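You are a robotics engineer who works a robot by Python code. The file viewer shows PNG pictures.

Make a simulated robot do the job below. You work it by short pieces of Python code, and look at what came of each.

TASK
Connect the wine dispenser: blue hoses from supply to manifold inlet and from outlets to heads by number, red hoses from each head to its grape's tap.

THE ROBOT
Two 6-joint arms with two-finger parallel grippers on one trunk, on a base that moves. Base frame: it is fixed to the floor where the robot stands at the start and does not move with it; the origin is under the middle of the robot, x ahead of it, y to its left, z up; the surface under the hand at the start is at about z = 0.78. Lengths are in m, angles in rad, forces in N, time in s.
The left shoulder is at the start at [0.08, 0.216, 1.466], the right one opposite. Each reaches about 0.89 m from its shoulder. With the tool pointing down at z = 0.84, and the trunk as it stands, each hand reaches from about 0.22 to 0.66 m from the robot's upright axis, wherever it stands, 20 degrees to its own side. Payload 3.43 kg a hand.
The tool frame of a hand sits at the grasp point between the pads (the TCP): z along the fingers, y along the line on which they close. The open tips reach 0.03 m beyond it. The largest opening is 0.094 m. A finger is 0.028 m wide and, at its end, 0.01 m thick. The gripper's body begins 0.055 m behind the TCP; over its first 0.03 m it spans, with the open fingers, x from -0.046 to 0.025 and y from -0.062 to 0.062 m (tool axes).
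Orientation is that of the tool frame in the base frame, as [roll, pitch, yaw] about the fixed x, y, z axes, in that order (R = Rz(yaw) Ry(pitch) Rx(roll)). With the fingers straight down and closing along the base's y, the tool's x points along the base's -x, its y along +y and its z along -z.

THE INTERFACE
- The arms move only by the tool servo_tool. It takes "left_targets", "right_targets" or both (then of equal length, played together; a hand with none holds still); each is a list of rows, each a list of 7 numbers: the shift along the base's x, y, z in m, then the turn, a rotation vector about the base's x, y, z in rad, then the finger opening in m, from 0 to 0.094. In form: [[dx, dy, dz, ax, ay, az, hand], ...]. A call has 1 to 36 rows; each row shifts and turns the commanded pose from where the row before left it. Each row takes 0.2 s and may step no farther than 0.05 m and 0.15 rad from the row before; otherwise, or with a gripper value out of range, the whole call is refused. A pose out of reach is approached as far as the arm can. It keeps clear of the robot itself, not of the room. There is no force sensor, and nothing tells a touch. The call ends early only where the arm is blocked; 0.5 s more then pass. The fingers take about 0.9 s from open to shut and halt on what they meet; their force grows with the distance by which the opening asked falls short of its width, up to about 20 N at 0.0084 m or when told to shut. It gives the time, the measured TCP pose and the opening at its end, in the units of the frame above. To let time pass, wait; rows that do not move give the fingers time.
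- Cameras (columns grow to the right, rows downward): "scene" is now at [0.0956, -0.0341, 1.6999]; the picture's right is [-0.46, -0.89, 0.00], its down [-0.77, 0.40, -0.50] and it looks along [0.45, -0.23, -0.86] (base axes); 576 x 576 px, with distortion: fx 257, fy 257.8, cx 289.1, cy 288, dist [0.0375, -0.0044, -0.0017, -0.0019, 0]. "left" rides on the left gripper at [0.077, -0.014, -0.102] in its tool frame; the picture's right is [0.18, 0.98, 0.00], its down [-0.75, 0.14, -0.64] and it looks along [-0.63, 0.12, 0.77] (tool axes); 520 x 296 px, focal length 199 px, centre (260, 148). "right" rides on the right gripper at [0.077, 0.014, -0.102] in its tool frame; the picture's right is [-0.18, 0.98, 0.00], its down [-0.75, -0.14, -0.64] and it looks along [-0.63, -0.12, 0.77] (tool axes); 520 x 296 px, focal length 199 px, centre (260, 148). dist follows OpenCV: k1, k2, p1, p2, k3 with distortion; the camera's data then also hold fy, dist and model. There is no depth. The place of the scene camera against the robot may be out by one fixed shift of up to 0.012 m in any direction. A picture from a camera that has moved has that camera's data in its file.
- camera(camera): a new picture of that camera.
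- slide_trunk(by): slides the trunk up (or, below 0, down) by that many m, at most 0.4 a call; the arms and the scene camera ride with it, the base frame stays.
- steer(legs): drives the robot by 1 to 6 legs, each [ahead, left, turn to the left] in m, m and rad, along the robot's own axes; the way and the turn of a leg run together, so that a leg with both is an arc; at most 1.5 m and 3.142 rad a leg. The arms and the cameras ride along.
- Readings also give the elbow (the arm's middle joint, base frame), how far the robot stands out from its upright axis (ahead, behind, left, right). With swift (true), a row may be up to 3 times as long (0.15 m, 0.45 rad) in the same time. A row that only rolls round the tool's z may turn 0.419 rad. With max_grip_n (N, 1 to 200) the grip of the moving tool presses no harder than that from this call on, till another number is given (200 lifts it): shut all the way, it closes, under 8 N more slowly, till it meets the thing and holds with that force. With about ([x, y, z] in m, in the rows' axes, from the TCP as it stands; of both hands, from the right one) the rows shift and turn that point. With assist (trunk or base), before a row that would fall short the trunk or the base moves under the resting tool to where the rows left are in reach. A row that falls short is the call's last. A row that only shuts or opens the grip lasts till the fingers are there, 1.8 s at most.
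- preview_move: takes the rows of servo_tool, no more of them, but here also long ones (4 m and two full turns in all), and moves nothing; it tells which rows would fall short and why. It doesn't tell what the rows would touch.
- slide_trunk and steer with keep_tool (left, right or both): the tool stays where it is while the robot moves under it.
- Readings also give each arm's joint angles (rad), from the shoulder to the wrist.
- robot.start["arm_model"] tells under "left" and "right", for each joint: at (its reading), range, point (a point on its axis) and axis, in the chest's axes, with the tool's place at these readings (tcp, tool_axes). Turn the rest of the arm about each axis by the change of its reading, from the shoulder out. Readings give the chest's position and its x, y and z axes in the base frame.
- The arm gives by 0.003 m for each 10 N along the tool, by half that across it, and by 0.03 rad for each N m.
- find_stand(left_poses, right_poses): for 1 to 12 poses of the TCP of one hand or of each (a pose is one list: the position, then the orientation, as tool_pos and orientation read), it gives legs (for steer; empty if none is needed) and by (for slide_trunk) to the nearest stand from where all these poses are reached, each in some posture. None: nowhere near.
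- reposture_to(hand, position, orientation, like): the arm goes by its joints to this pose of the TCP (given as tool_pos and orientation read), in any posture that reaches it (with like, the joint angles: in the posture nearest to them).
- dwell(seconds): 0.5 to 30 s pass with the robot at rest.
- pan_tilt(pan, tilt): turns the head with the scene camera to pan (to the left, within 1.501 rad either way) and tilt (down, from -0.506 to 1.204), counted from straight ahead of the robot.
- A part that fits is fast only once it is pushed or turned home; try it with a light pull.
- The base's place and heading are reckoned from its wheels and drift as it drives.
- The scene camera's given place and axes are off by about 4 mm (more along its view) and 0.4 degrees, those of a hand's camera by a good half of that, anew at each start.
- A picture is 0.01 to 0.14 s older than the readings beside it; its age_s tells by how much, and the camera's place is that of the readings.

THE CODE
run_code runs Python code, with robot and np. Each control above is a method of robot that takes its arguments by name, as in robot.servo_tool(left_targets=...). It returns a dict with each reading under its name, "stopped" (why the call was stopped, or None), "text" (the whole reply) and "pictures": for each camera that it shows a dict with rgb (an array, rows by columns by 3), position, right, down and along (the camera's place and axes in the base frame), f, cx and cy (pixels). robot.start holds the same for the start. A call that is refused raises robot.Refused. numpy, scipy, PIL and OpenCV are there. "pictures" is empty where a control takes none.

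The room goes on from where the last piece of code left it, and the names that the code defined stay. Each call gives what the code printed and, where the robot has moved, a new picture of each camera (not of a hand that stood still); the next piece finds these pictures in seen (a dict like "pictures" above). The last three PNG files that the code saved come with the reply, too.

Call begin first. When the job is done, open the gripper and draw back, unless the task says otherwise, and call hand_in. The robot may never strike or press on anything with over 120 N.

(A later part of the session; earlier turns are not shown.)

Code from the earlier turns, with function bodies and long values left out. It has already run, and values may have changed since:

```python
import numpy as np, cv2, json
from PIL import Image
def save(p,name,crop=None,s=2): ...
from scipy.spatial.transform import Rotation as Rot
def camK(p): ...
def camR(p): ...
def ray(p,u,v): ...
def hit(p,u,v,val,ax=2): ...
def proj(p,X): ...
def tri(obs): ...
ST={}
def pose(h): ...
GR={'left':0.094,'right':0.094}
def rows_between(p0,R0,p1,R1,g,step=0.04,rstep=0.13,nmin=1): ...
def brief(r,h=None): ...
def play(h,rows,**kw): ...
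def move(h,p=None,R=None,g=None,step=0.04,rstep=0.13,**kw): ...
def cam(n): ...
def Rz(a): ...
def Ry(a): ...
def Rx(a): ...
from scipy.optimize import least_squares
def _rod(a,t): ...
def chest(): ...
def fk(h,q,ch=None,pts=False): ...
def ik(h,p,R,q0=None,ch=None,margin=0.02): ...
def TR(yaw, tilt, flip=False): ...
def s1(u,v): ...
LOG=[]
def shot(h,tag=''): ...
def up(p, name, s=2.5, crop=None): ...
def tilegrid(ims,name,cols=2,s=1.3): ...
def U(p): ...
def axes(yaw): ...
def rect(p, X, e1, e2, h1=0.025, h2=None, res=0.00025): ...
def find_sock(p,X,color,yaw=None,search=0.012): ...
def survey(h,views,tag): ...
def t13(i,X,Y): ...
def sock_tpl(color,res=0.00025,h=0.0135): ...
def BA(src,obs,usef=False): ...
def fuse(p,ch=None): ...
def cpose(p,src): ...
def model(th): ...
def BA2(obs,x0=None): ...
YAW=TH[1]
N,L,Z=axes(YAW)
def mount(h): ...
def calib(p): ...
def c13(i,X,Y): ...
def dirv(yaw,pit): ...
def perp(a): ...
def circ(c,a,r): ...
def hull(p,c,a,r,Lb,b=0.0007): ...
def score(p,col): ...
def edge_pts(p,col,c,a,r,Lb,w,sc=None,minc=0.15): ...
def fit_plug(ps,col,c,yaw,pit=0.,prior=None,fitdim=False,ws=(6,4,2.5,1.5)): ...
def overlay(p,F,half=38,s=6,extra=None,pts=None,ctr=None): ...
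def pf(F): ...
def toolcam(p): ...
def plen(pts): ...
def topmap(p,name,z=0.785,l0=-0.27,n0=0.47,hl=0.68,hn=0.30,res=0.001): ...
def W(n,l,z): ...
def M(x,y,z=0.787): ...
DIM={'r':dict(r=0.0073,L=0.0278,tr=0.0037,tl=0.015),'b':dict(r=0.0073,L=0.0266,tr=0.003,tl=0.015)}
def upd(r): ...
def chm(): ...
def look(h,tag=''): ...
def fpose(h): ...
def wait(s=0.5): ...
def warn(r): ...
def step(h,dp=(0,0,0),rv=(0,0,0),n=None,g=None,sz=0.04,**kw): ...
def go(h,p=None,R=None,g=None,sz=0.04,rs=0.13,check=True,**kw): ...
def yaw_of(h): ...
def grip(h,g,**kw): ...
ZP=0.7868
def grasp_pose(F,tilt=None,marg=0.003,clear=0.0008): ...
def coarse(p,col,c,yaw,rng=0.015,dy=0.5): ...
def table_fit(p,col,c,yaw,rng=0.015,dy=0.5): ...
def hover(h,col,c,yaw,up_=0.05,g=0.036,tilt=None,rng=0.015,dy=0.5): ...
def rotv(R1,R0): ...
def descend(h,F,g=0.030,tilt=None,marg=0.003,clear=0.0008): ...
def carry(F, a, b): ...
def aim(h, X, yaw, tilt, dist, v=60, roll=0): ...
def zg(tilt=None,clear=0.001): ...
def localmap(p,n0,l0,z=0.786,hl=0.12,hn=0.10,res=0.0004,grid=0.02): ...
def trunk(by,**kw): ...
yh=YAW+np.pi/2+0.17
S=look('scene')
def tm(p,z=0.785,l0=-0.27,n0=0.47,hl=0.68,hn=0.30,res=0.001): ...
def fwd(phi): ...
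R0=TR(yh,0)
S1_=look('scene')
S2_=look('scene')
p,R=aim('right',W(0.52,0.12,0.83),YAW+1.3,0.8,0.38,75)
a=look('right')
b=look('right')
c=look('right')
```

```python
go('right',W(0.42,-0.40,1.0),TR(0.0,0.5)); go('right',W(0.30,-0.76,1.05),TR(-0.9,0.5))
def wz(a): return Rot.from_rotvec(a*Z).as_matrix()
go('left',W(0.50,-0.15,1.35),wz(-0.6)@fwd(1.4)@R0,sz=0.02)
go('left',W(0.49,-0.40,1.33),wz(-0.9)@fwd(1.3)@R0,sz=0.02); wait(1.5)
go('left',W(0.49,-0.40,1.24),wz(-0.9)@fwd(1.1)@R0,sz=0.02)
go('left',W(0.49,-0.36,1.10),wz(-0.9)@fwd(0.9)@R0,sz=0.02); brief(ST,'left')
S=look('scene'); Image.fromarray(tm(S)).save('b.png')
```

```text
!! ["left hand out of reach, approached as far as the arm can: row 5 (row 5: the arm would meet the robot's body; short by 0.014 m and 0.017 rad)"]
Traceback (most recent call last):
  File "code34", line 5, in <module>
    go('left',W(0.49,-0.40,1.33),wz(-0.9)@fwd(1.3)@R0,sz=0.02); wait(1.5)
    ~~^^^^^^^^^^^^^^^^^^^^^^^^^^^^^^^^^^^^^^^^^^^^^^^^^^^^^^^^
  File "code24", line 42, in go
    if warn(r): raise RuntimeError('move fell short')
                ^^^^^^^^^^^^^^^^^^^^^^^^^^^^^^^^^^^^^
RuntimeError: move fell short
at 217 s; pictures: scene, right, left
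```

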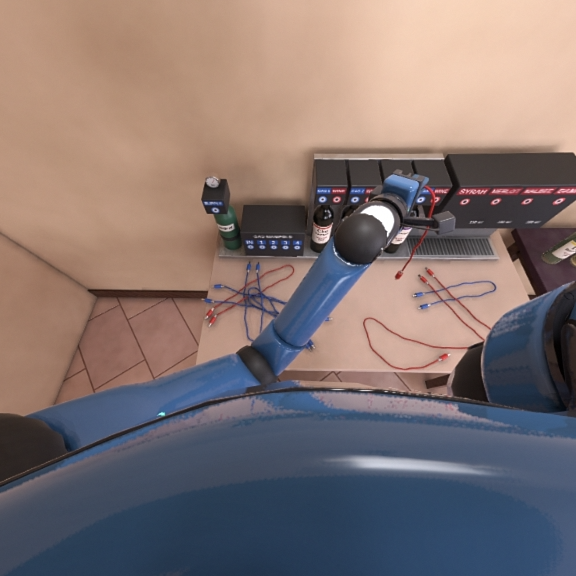

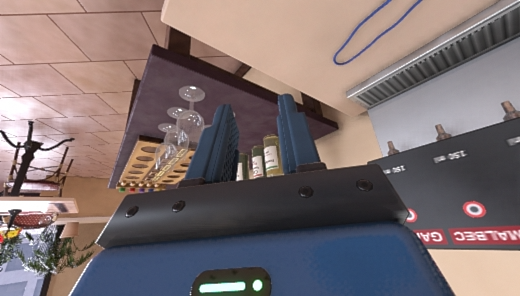

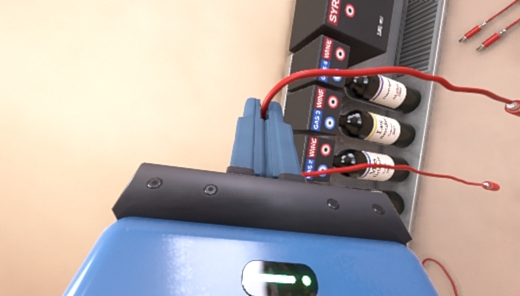

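```python
wait(0.5); brief(ST,'left'); print(fpose('left')[0]@N,fpose('left')[0]@L)
def pv(h,wps):
    p0,R0_=fpose(h); rows=[]
    for p,R in wps:
        rows.append(list(map(float,list(np.array(p)-p0)+list(rotv(R,R0_))+[GR[h]]))); p0,R0_=np.array(p),R
    r=robot.preview_move(**{h+'_targets':rows}); print(r['text'][:900])
pv('left',[(W(0.55,-0.25,1.30),wz(-0.6)@fwd(1.0)@R0),(W(0.55,-0.33,1.25),wz(-0.6)@fwd(0.9)@R0),(W(0.52,-0.33,1.10),wz(-0.7)@fwd(0.8)@R0),(W(0.45,-0.2,0.95),wz(-0.7)@fwd(0.5)@R0),(W(0.40,-0.15,0.84),wz(-0.7)@fwd(0.3)@R0)])
```

```text
left [ 0.4539 -0.3074  1.3431] [-1.777 -0.167 -2.392] w 0.0043 q [-0.995, 0.513, 0.0, 1.93, -0.155, -1.082, 1.843]
t 221.3 stopped None
0.4967912228412056 -0.2321443880011868
left hand would fall short: row 2, 3, 4 (row 2: the arm would meet the robot's body; short by 0.067 m and 0.07 rad; another posture of the arm reaches the last pose; with assist the robot looks for a place from which the rows are in reach)
at 222 s; pictures: scene
```

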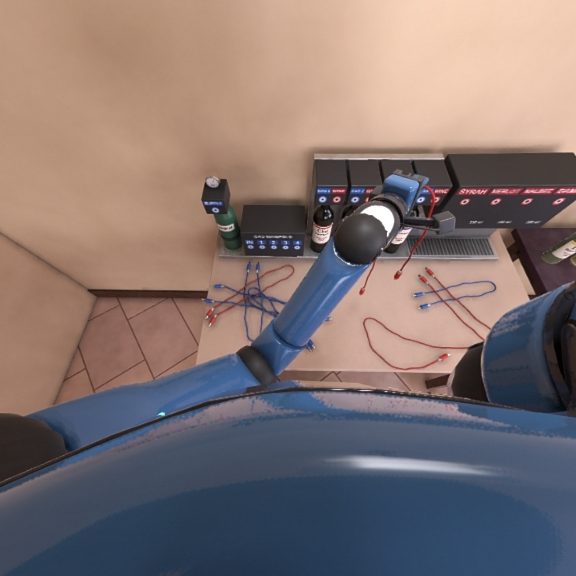

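```python
go('left',W(0.51,-0.21,1.27),wz(-0.6)@fwd(1.2)@R0,sz=0.02)
go('right',W(0.40,-0.46,1.02),TR(0.6,1.1),g=0.07); wait(2)
a=look('right'); S=look('scene'); l=look('left')
save(S,'a.png',(300,160,460,330),5); up(a,'b.png',2)
```

```text
at 233 s; pictures: scene, right, left, a.png, b.png
```

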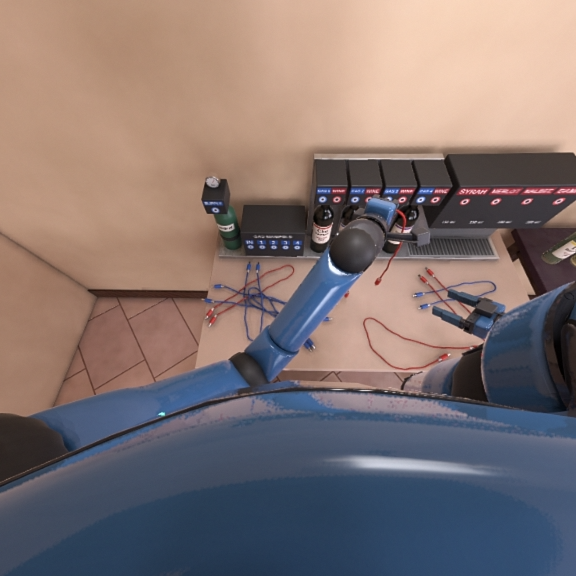

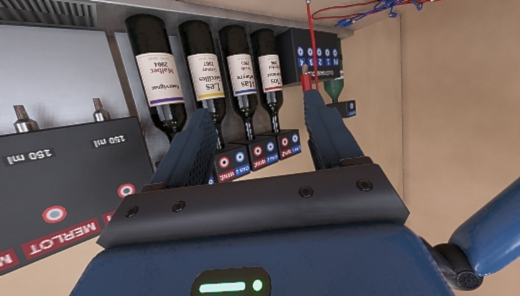

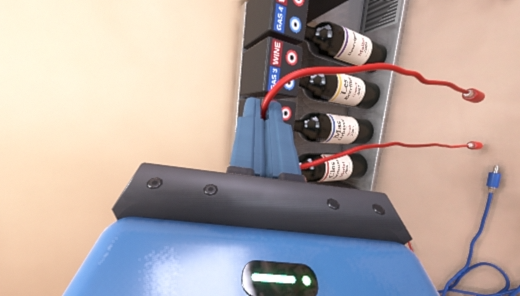

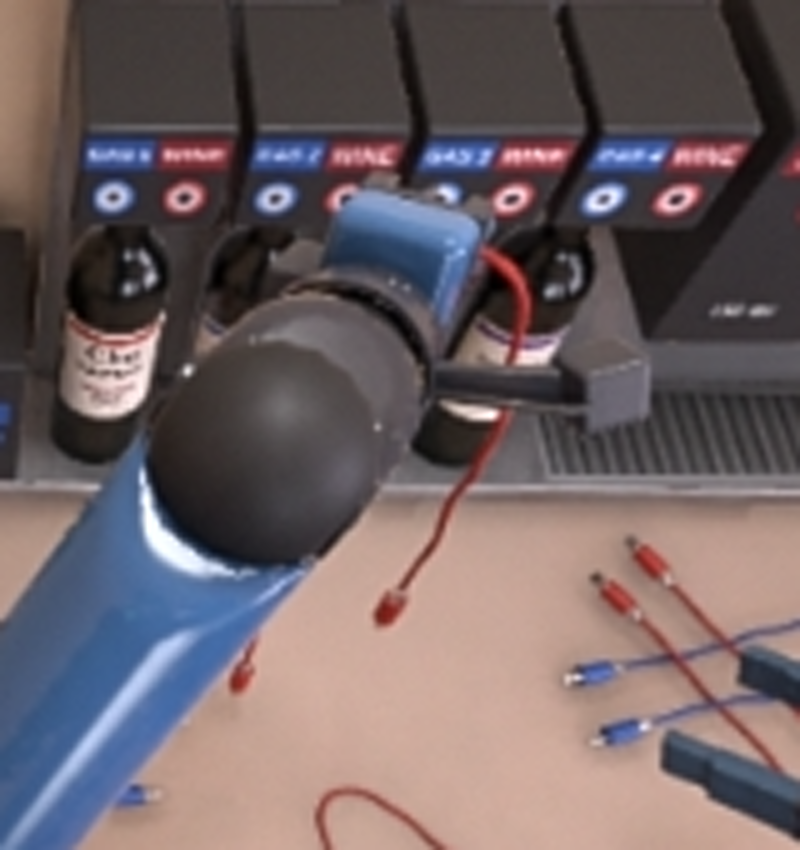

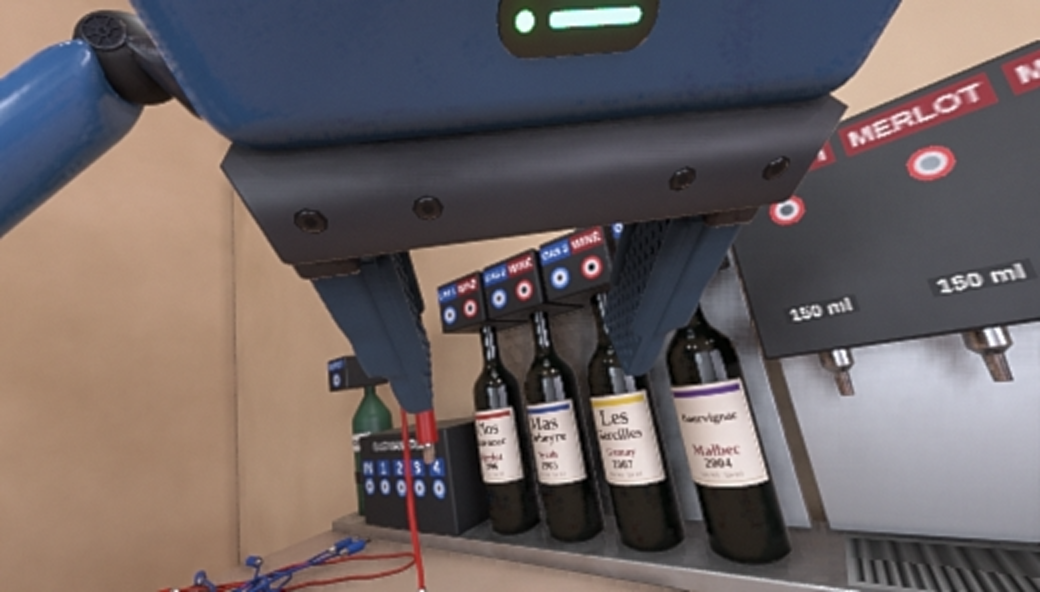

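```python
X,e=tri([(a,519-426/2,295-426/2),(l,474,95),(S,300+390/5-.5,160+607/5-.5)]); print(X,X@N,X@L,e)
def nlz(X): return np.array([X@N,X@L,X[2]])
Rg=TR(0.9,1.15); pg=X-Rg[:,2]*0.012
go('right',pg-Rg[:,2]*0.06,Rg,sz=0.03); a=look('right'); l=look('left')
tilegrid([overlay(a,dict(c=X,a=-Z,r=.0073,L=.0278,col='r'),60,5),overlay(l,dict(c=X,a=-Z,r=.0073,L=.0278,col='r'),60,5)],'a.png',2,1)
```

```text
[ 0.4452 -0.351   0.9752] 0.4950684152341927 -0.2762263708937243 [array([ 0.98, -1.3 ]), array([-0.99,  2.27]), array([ 1.32, -0.52])]
at 239 s; pictures: scene, right, a.png
```

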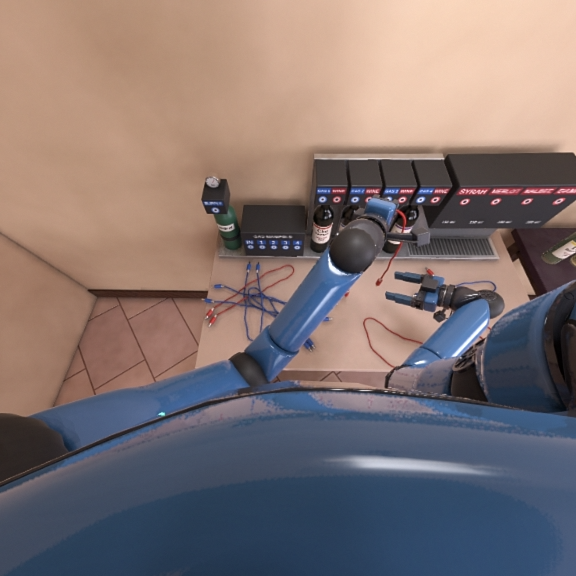

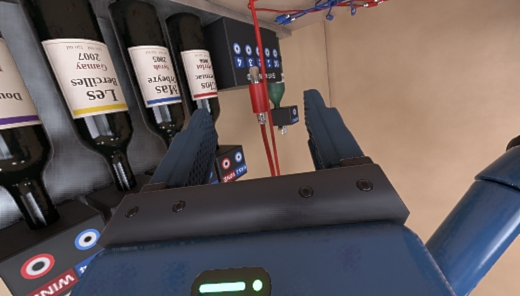

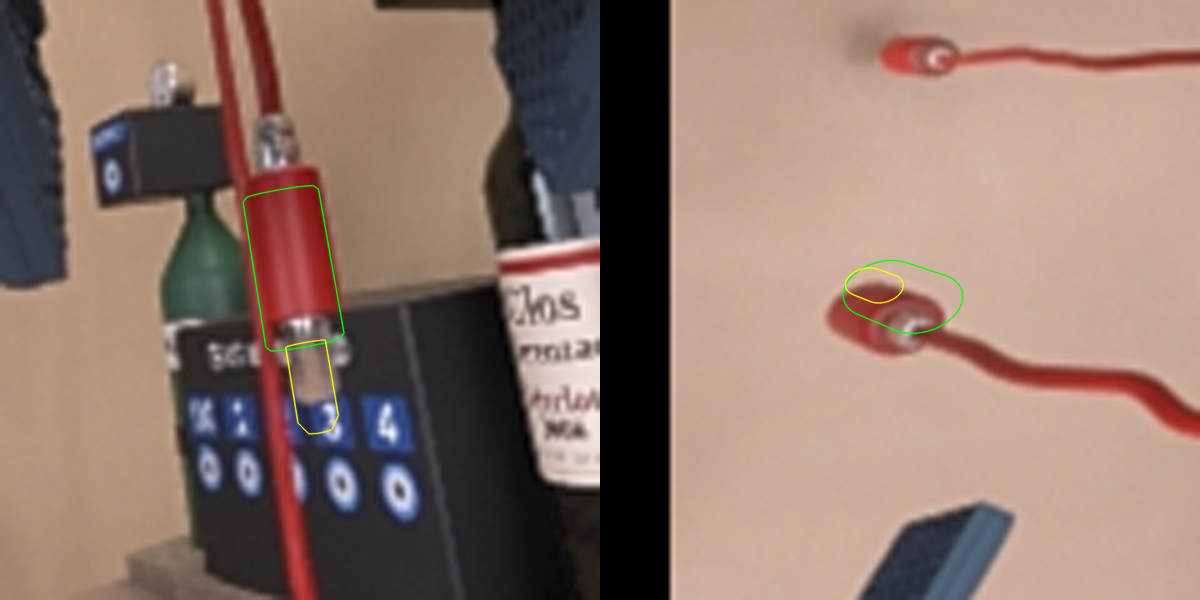

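```python
go('right',pg+Z*0.003,Rg,sz=0.02); w=grip('right',0.0); print('w',w)
assert w>0.01
go('right',W(0.48,-0.42,0.90),TR(0.7,0.9),sz=0.03)
go('left',W(0.50,-0.22,1.05),wz(-0.6)@fwd(0.7)@R0,sz=0.03)
go('left',W(0.50,-0.20,0.95),wz(-0.6)@fwd(0.6)@R0,sz=0.03)
grip('left',0.05)
go('left',W(0.48,-0.05,1.08),TR(0.6,0.5))
S=look('scene'); Image.fromarray(tm(S)).save('b.png')
```

```text
w 0.014
at 257 s; pictures: scene, right, left, b.png
```

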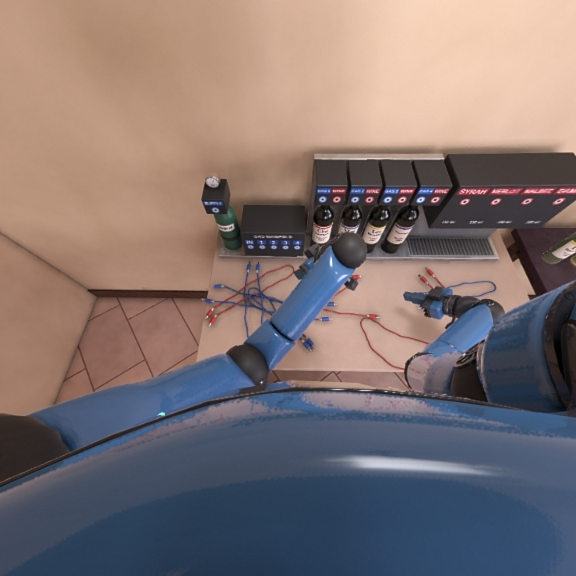

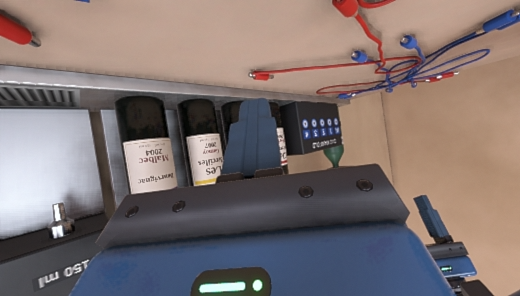

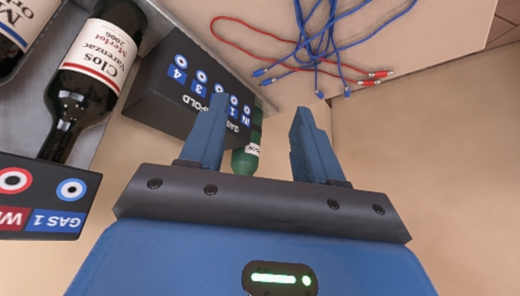

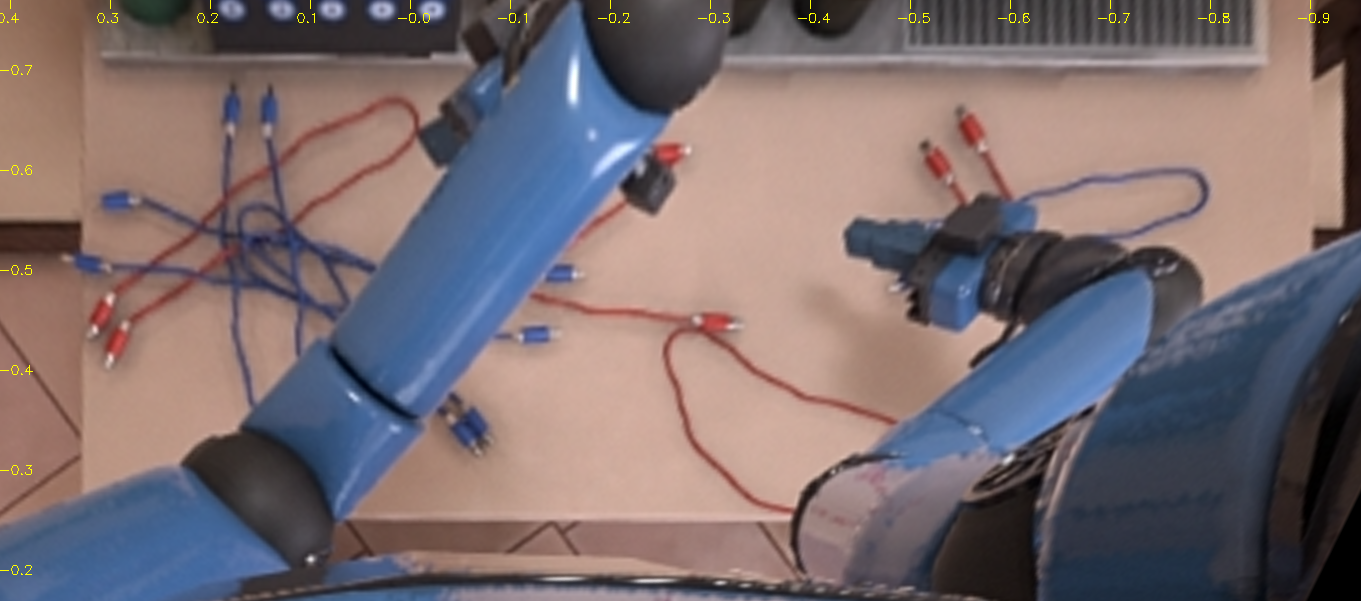

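```python
def park():
    go('left',W(0.40,0.42,1.08),TR(0.3,0.5)); go('right',W(0.30,-0.76,1.05),TR(-0.9,0.5))
grip('right',0.04); go('right',W(0.45,-0.5,1.0),TR(0.2,0.5)); park()
S=look('scene'); Image.fromarray(tm(S)).save('b.png')
```

```text
at 267 s; pictures: scene, right, left, b.png
```

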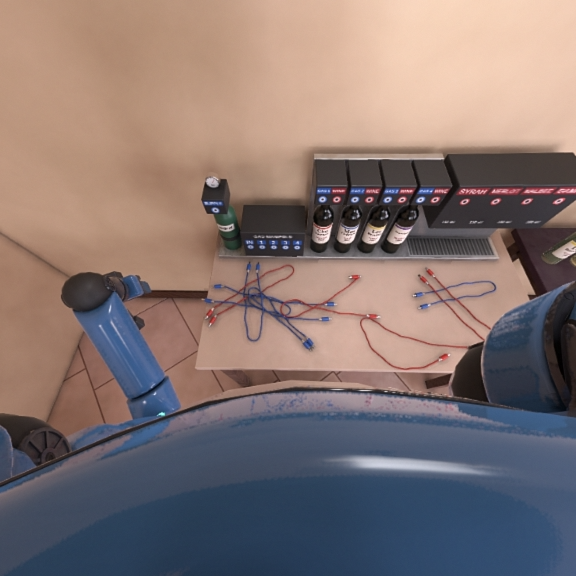

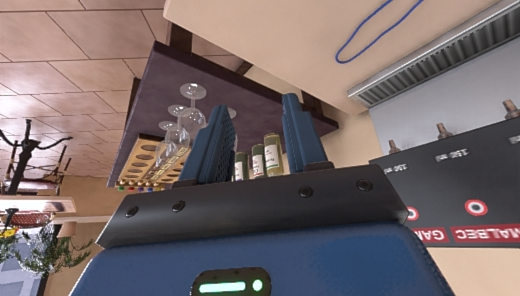

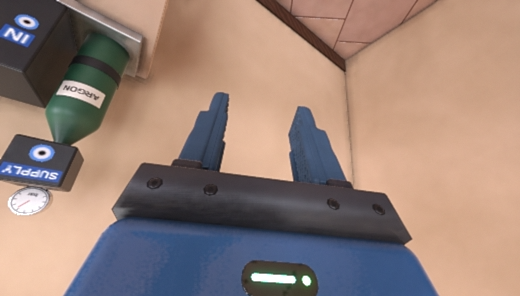

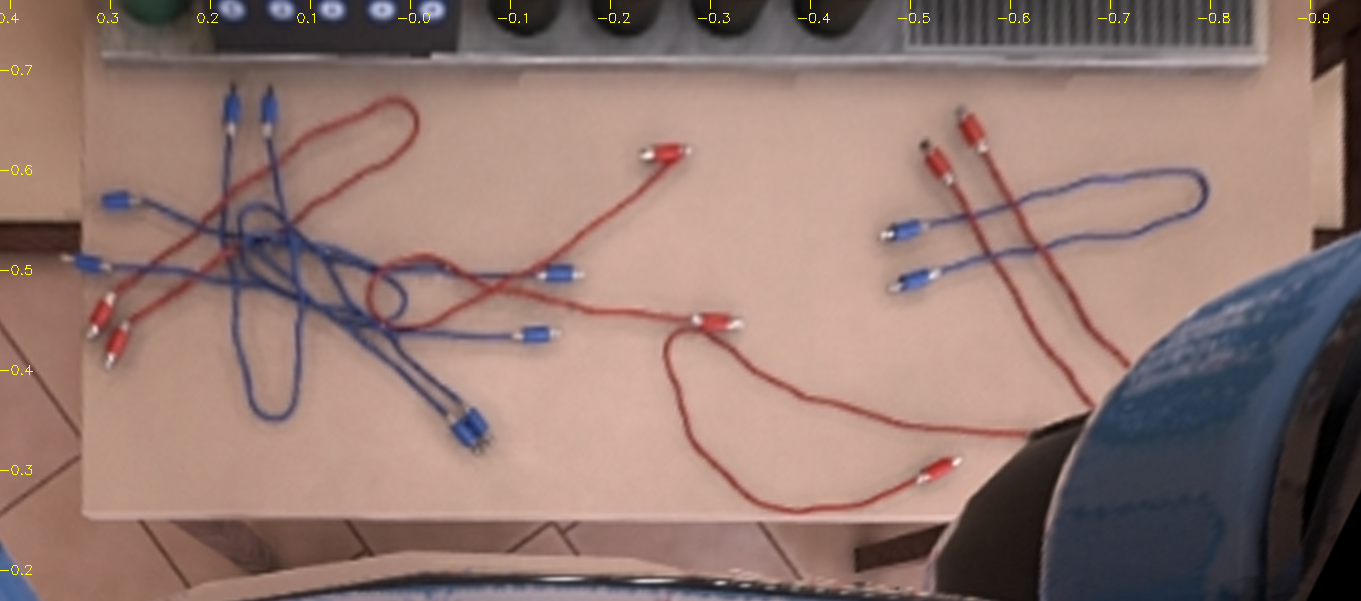

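```python
go('right',W(0.45,-0.4,0.98),TR(-0.16,0.3))
go('right',W(0.585,-0.255,0.86),TR(YAW,0.2),g=0.08); a=look('right'); up(a,'a.png',2.5)
```

```text
at 272 s; pictures: scene, right, a.png
```

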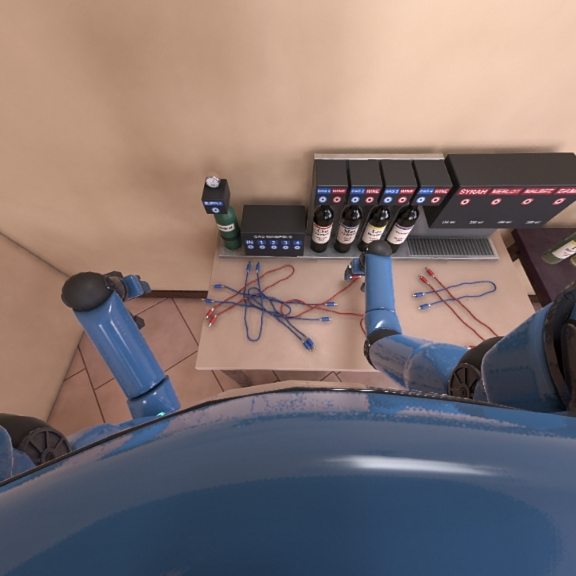

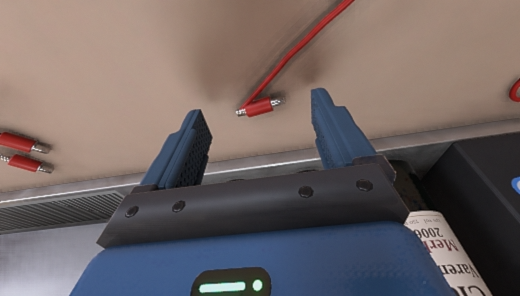

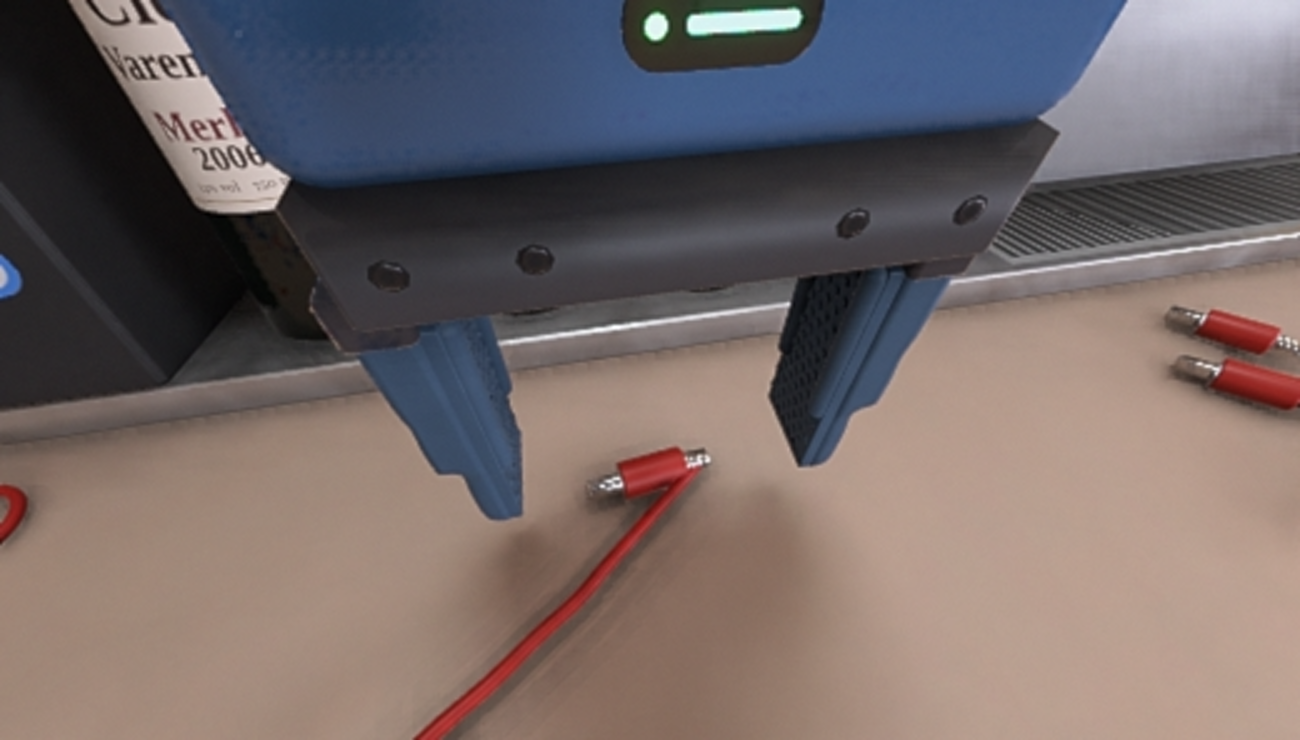

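```python
go('right',W(0.50,-0.10,0.90),TR(YAW-0.6,0.1),g=0.024)
go('right',W(0.462,-0.052,0.855),TR(YAW-1.03,0.0)); a=look('right')
Image.fromarray(localmap(a,0.462,-0.052,0.784,0.08,0.07,0.00025)).save('a.png')
```

```text
at 276 s; pictures: scene, right, a.png
```

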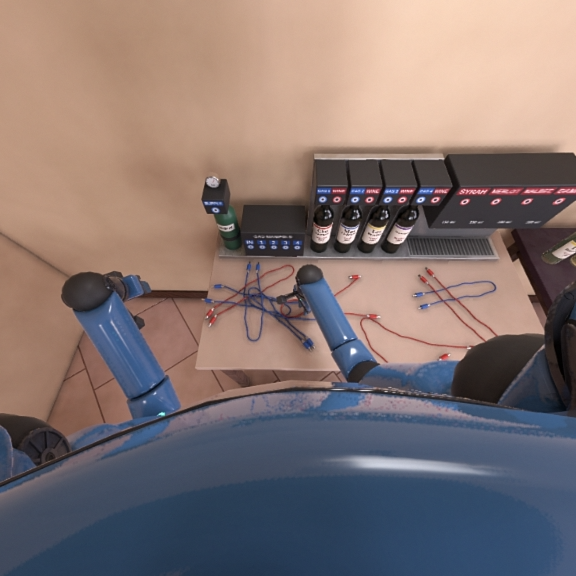

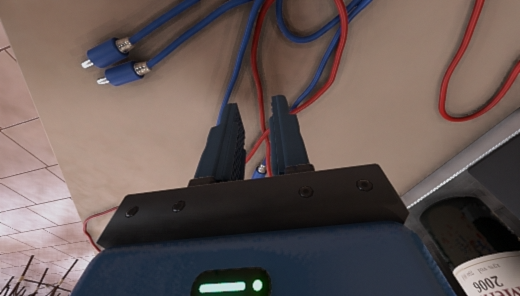

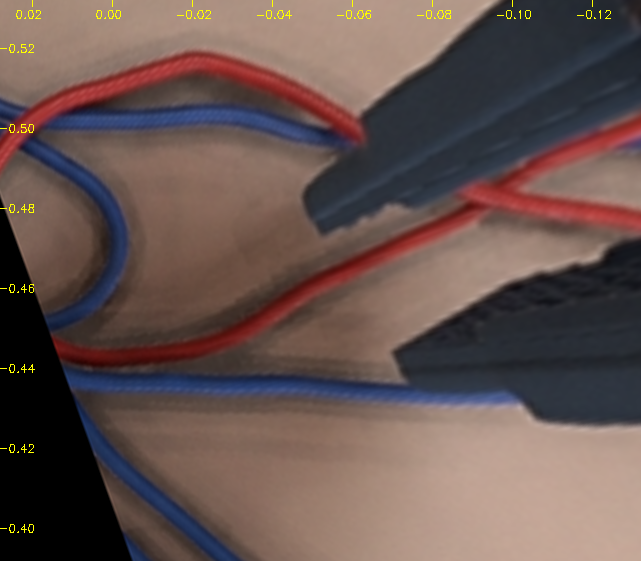

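```python
def pinch(h,n,l,yaw,g=0.018,z=0.8103):
    R=TR(yaw,0); go(h,W(n,l,z+0.02),R,g=g); a=look(h); step(h,W(n,l,z)-a['ftp'],rotv(R,a['ftR']),n=3); wait(0.5)
    w=grip(h,0.0); print('w',w); return w
w=pinch('right',0.4635,-0.055,YAW-1.12)
assert 0.003<w<0.006
go('right',W(0.46,-0.06,0.95),sz=0.02)
go('right',W(0.45,-0.20,1.12),fwd(0.6)@TR(YAW-1.12,0),sz=0.02); S1_=look('scene')
go('right',W(0.44,-0.40,1.15),fwd(0.6)@TR(YAW-1.3,0),sz=0.02); S2_=look('scene'); print(ST['right_gripper_width'])
tilegrid([x['rgb'][170:390,200:500] for x in(S1_,S2_)],'b.png',2,2.2)
```

```text
w 0.0041
0.0041
at 290 s; pictures: scene, right, b.png
```

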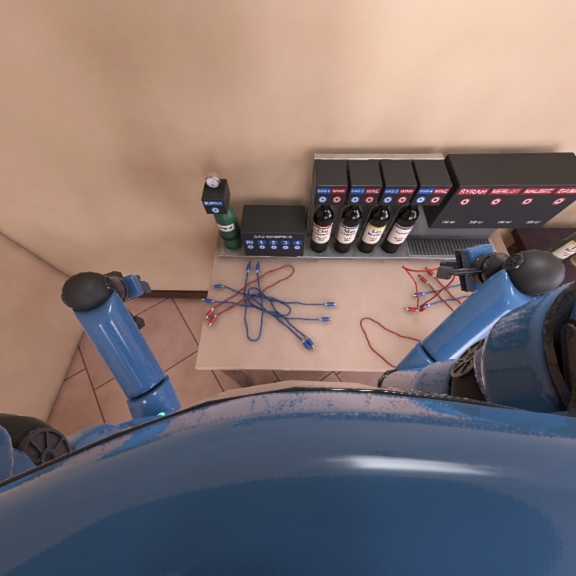

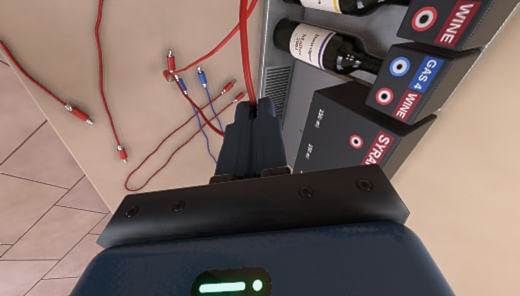

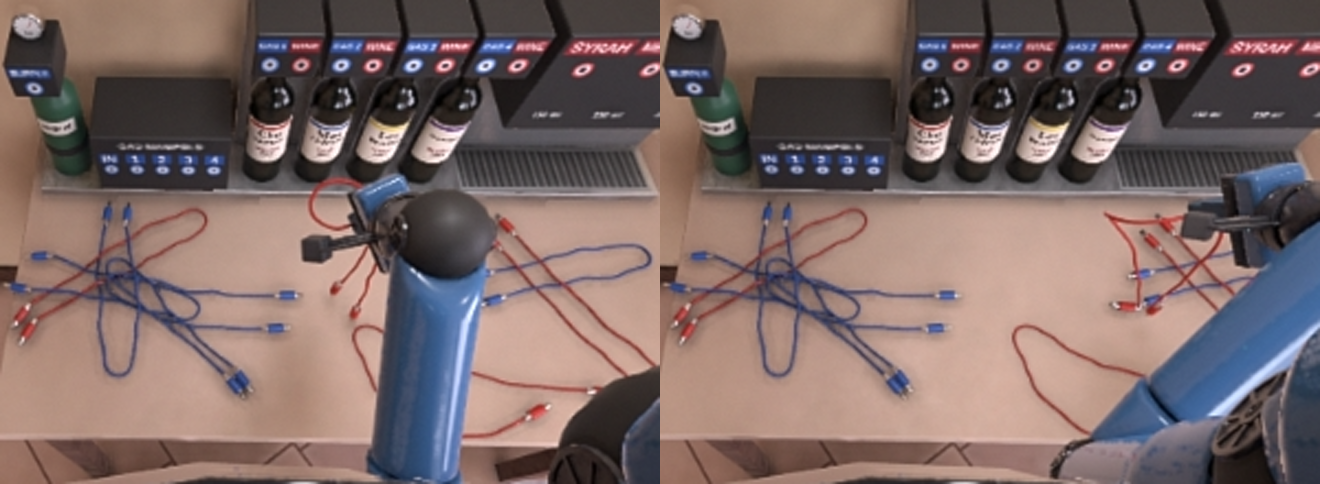

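```python
go('right',W(0.43,-0.33,1.12),fwd(0.6)@TR(YAW-1.3,0),sz=0.02)
go('right',W(0.42,-0.40,1.03),fwd(0.3)@TR(YAW-1.4,0),sz=0.02)
go('right',W(0.39,-0.55,0.90),TR(YAW-1.5,0),sz=0.02)
go('right',W(0.38,-0.60,0.825),TR(YAW-1.5,0),sz=0.02)
grip('right',0.04); step('right',Z*0.10); a=look('right'); go('right',W(0.30,-0.76,1.05),TR(-0.9,0.5))
go('left',W(0.45,0.2,1.0),TR(YAW,0.2))
i1=survey('left',[(W(0.53,0.14,0.88),TR(YAW,-0.15)),(W(0.53,0.2,0.88),TR(YAW+1.5,-0.3))],'pile')
S=look('scene'); Image.fromarray(tm(S)).save('b.png')
tilegrid([U(LOG[i])[90:] for i in i1],'a.png',1,2.4)
```

```text
72 [0.545  0.0532 0.8777] [-0.326, 0.531, 0.0, 0.88, 0.024, -1.559, 0.166]
73 [0.5564 0.1158 0.881 ] [-0.086, 0.415, 0.0, 1.056, 0.297, -1.515, 1.405]
at 315 s; pictures: scene, right, left, b.png, a.png
```

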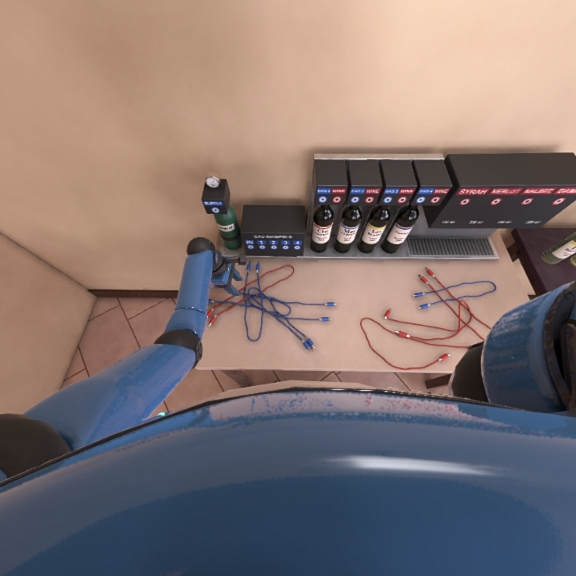

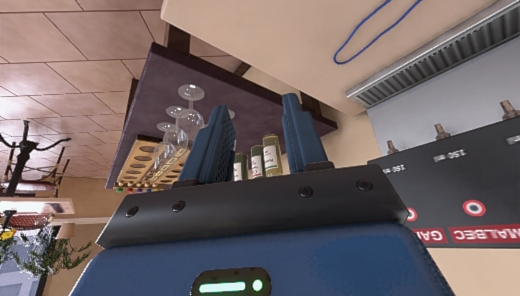

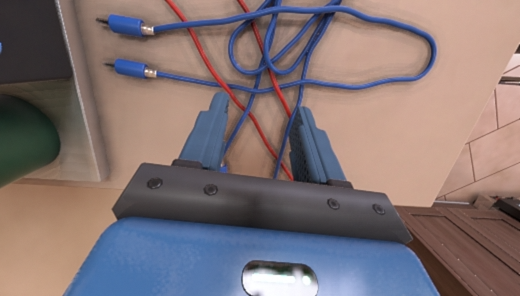

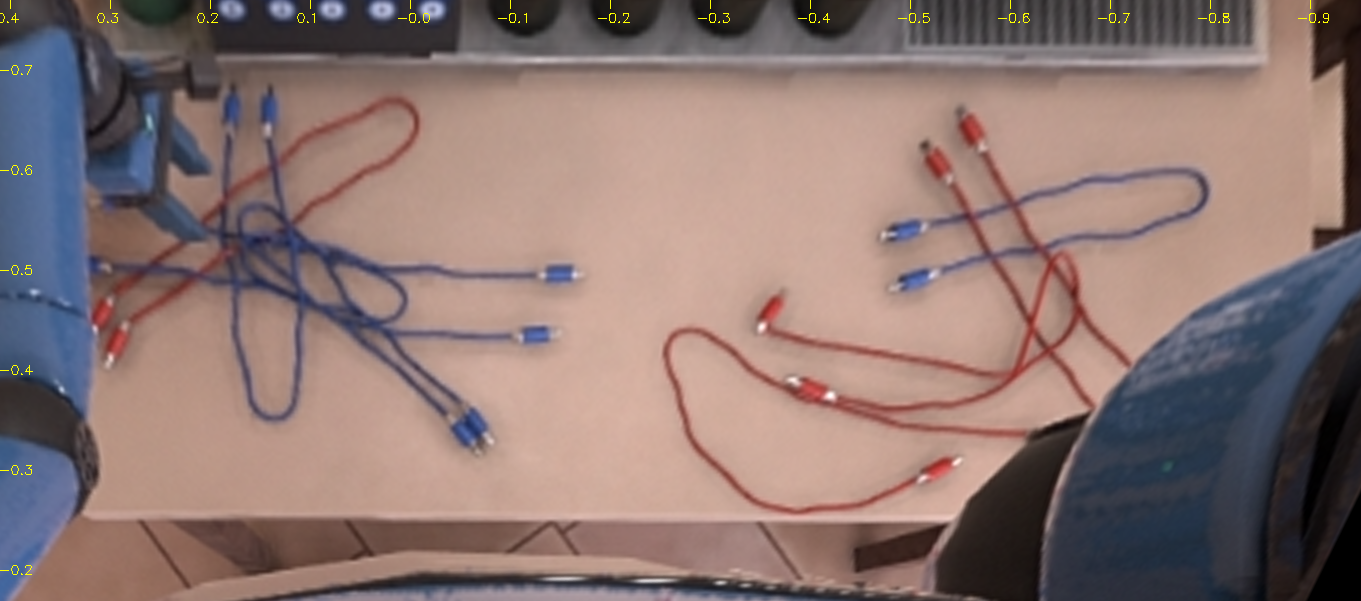

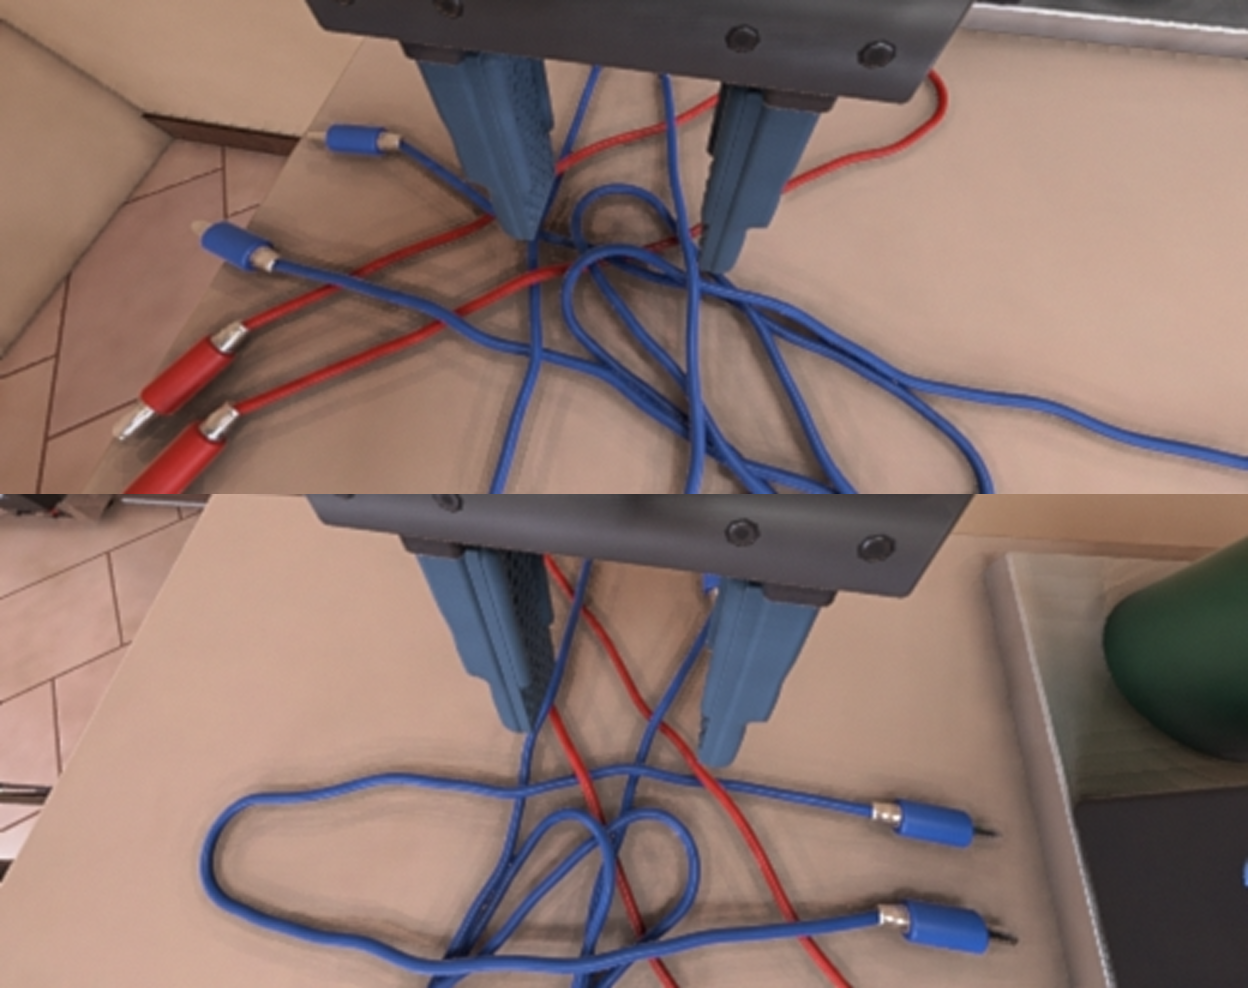

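```python
HELD={}
def grab(h,F,g=0.030,tilt=None,marg=0.003,clear=0.0010):
    F2,a,b=descend(h,F,g,tilt,marg,clear)
    if b is None: return [overlay(a,F2)]
    w=grip(h,0.0); c=look(h)
    # plug in the tool frame: place from the picture before closing, centred by the fingers
    F3=fit_plug([b],F2['col'],F2['c'],F2['yaw'],0.,prior=lambda x:[(x[2]-ZP)/0.0003,x[4]/0.02],ws=(2,1.5)); pf(F3)
    tp=(b['ftp']+c['ftp'])/2; ct=b['ftR'].T@(F3['c']-b['ftp']); ct+=b['ftR'].T@Z*(b['ftp'][2]-tp[2])*0
    at=b['ftR'].T@dirv(F3['yaw'],0); print('w',w,'ct',ct,'at',at)
    ct[1]=0; at[1]=0; at/=np.linalg.norm(at); HELD[h]=dict(ct=ct,at=at,col=F2['col'],r=F2['r'],L=F2['L'])
    step(h,Z*0.025,n=3); wait(0.5); d=look(h); print('w',ST[h+'_gripper_width'])
    return [overlay(b,F3),overlay(d,held(h,d))]
def held(h,p):
    H=HELD[h]; a=p['ftR']@H['at']
    return dict(c=p['ftp']+p['ftR']@H['ct'],a=a,col=H['col'],r=H['r'],L=H['L'],yaw=np.arctan2(a[1],a[0]),pit=np.arcsin(a[2]))
go('left',W(0.55,0.15,0.95),TR(YAW,0.3)); trunk(-0.10)
F,a=hover('left','b',M(269,110),YAW,g=0.03)
ims=[overlay(a,F)]+grab('left',F,g=0.026); tilegrid(ims,'a.png',3,1)
```

```text
chest z 1.3652 [-0.697, 0.143]
c [0.6711 0.0309 0.7868] yaw -0.207 pit -0.001 r 0.0073 L 0.0266 n 71 med 0.18
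c [0.6715 0.031  0.7868] yaw -0.193 pit -0.001 r 0.0073 L 0.0266 n 72 med 0.17
err [-0.0036 -0.001  -0.0001] [ 0.0034  0.0011 -0.0047]
c [0.6753 0.0311 0.7836] yaw -0.204 pit 0.000 r 0.0073 L 0.0266 n 69 med 0.10
w 0.0136 ct [-0.0093  0.0025  0.0339] at [-0.9558 -0.0056  0.2938]
w 0.0136
at 328 s; pictures: scene, right, left, a.png
```

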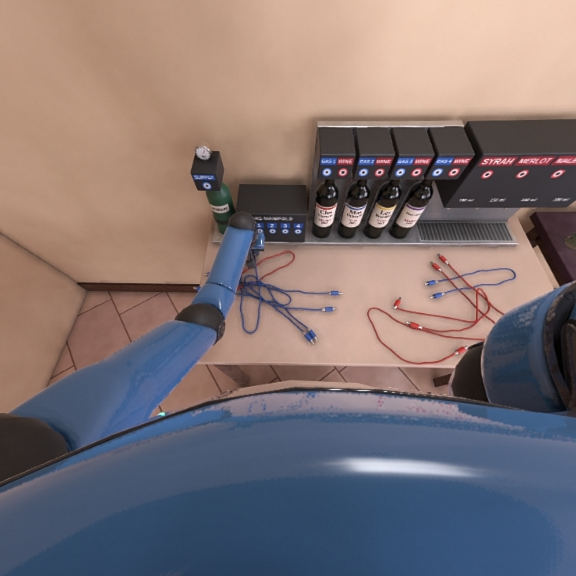

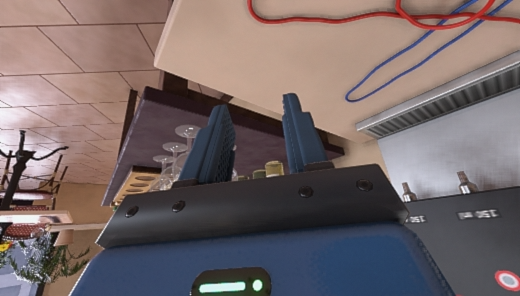

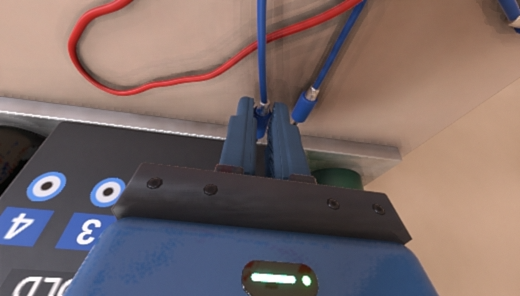

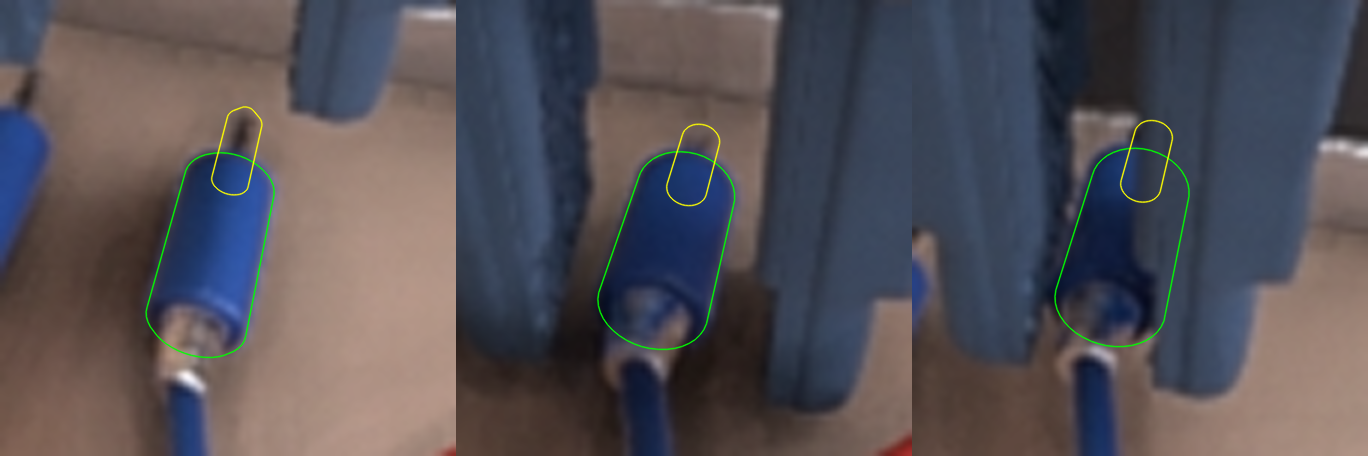

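```python
def fit_plug(ps,col,c,yaw,pit=0.,prior=None,fitdim=False,ws=(6,4,2.5,1.5),mask=None):
    D=DIM[col]; x=np.r_[c,yaw,pit,D['r'],D['L']]; scs=[score(p,col) for p in ps]
    for w in ws:
        pts=[edge_pts(p,col,x[:3],dirv(x[3],x[4]),x[5],x[6],w,sc) for p,sc in zip(ps,scs)]
        if mask: pts=[mask(p,P) for p,P in zip(ps,pts)]
        f=max(0.4,w/5)
        def res(y):
            o=[np.zeros(0)]
            for p,P in zip(ps,pts):
                if len(P)==0: continue
                V,E=hull(p,y[:3],dirv(y[3],y[4]),y[5],y[6]); o.append(np.max(P@E[:,:2].T+E[:,2],1))
            o=np.concatenate(o); o=f*np.sign(o)*np.sqrt(np.log1p((o/f)**2))
            pr=[(y[5]-D['r'])/(0.002 if fitdim else 1e-6),(y[6]-D['L'])/(0.004 if fitdim else 1e-6)]
            return np.r_[o,pr,prior(y) if prior else []]
        s=least_squares(res,x,x_scale=[.001,.001,.001,.03,.03,.0005,.001],max_nfev=30); x=s.x
    n=sum(len(P) for P in pts)
    return dict(c=x[:3],yaw=x[3],pit=x[4],a=dirv(x[3],x[4]),r=x[5],L=x[6],col=col,n=n,med=float(np.median(np.abs(s.fun[:n]))) if n else 9,pts=pts)
PT=lambda x:[(x[2]-ZP)/0.0002,x[4]/0.02]
cs=[calib(p) for p in LOG[-5:]]
for p in cs: print(p['id'],p['ftp'],p['tp'],p['q'])
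b=cs[2]; F3=fit_plug([b],'b',[0.6715,0.031,ZP],-0.2,prior=PT,ws=(2,1.5)); pf(F3)
F4=fit_plug(cs[:3],'b',[0.6715,0.031,ZP],-0.2,fitdim=True,ws=(2,1.5)); pf(F4)
print(b['ftR'].T@(F3['c']-b['ftp']))
seq=[-N*0.03,Z*0.01,N*0.005,N*0.005,-N*0.002,L*0.002,-Z*0.002,np.zeros(3),N*0.001]
p0=cs[-1]['ftp']
for dp in seq:
    step('left',dp); wait(0.5); x=look('left'); p0=p0+dp; print(nlz(dp),nlz(x['ftp']-p0))
```

```text
75 [0.6648 0.0399 0.8637] [0.6642 0.0401 0.8634] [-0.304, 0.585, 0.0, 1.026, -0.04, -1.311, 0.15]
76 [0.66   0.0321 0.8345] [0.6595 0.0322 0.8341] [-0.318, 0.588, 0.0, 0.929, -0.037, -1.222, 0.119]
77 [0.6562 0.0322 0.8132] [0.6558 0.0317 0.8135] [-0.321, 0.595, 0.0, 0.85, -0.042, -1.15, 0.134]
78 [0.6566 0.0321 0.813 ] [0.656  0.0316 0.8131] [-0.321, 0.597, 0.0, 0.846, -0.042, -1.147, 0.134]
79 [0.6574 0.0322 0.8386] [0.6564 0.0332 0.8385] [-0.321, 0.578, 0.0, 0.96, -0.04, -1.241, 0.129]
c [0.6708 0.0314 0.7868] yaw -0.192 pit -0.002 r 0.0073 L 0.0266 n 71 med 0.22
c [0.6689 0.0312 0.7893] yaw -0.183 pit -0.142 r 0.0070 L 0.0292 n 209 med 0.15
[-0.0061  0.0019  0.0296]
[-0.03 -0.   -0.  ] [ 0.0019 -0.0001 -0.0013]
[0.   0.   0.01] [ 0.0009 -0.0001 -0.002 ]
[ 0.005 -0.     0.   ] [ 0.     -0.0012 -0.0014]
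[ 0.005 -0.     0.   ] [0.0007 0.0001 0.0002]
[-0.002  0.    -0.   ] [-0.0008 -0.0003 -0.0003]
[0.    0.002 0.   ] [-0.0006 -0.0016  0.0006]
[ 0.     0.    -0.002] [-0.0002 -0.0016 -0.    ]
[0. 0. 0.] [-0.0002 -0.0016 -0.    ]
[ 0.001 -0.     0.   ] [-0.0012 -0.0016 -0.    ]
at 337 s; pictures: scene, left
```

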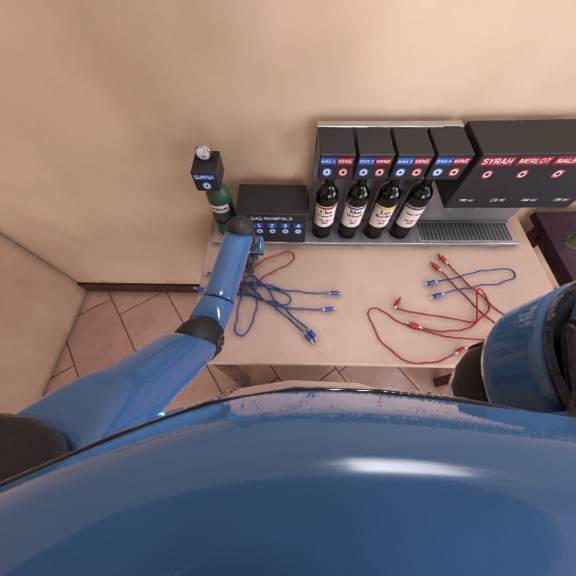

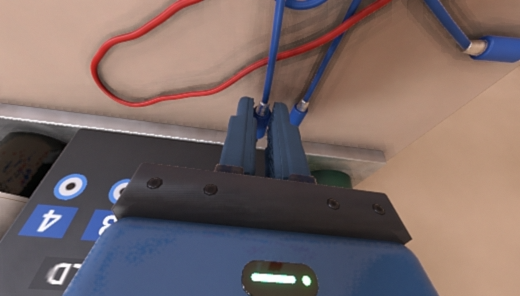

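```python
ct=b['ftR'].T@(F3['c']-b['ftp']); ct[1]=0; HELD['left']['ct']=ct; ref=look('left')
go('left',W(0.56,0.15,0.95),TR(YAW,0.5),sz=0.025)
trunk(0.13)
go('left',W(0.52,0.17,1.22),TR(YAW,1.1),sz=0.025); S1_=look('scene')
go('left',W(0.53,0.18,1.36),TR(YAW,1.35),sz=0.02); S2_=look('scene')
p,R=aim('right',W(0.52,0.16,0.85),YAW+1.3,0.85,0.45,65)
go('right',W(0.42,-0.40,1.05),TR(0.3,0.6)); go('right',p,R); a=look('right'); l=look('left')
save(U(a),'a.png',(130,110,390,296),4); print(ST['left_gripper_width'])
```

```text
chest z 1.4957 [-0.827, 0.013]
0.0136
at 353 s; pictures: scene, right, left, a.png
```

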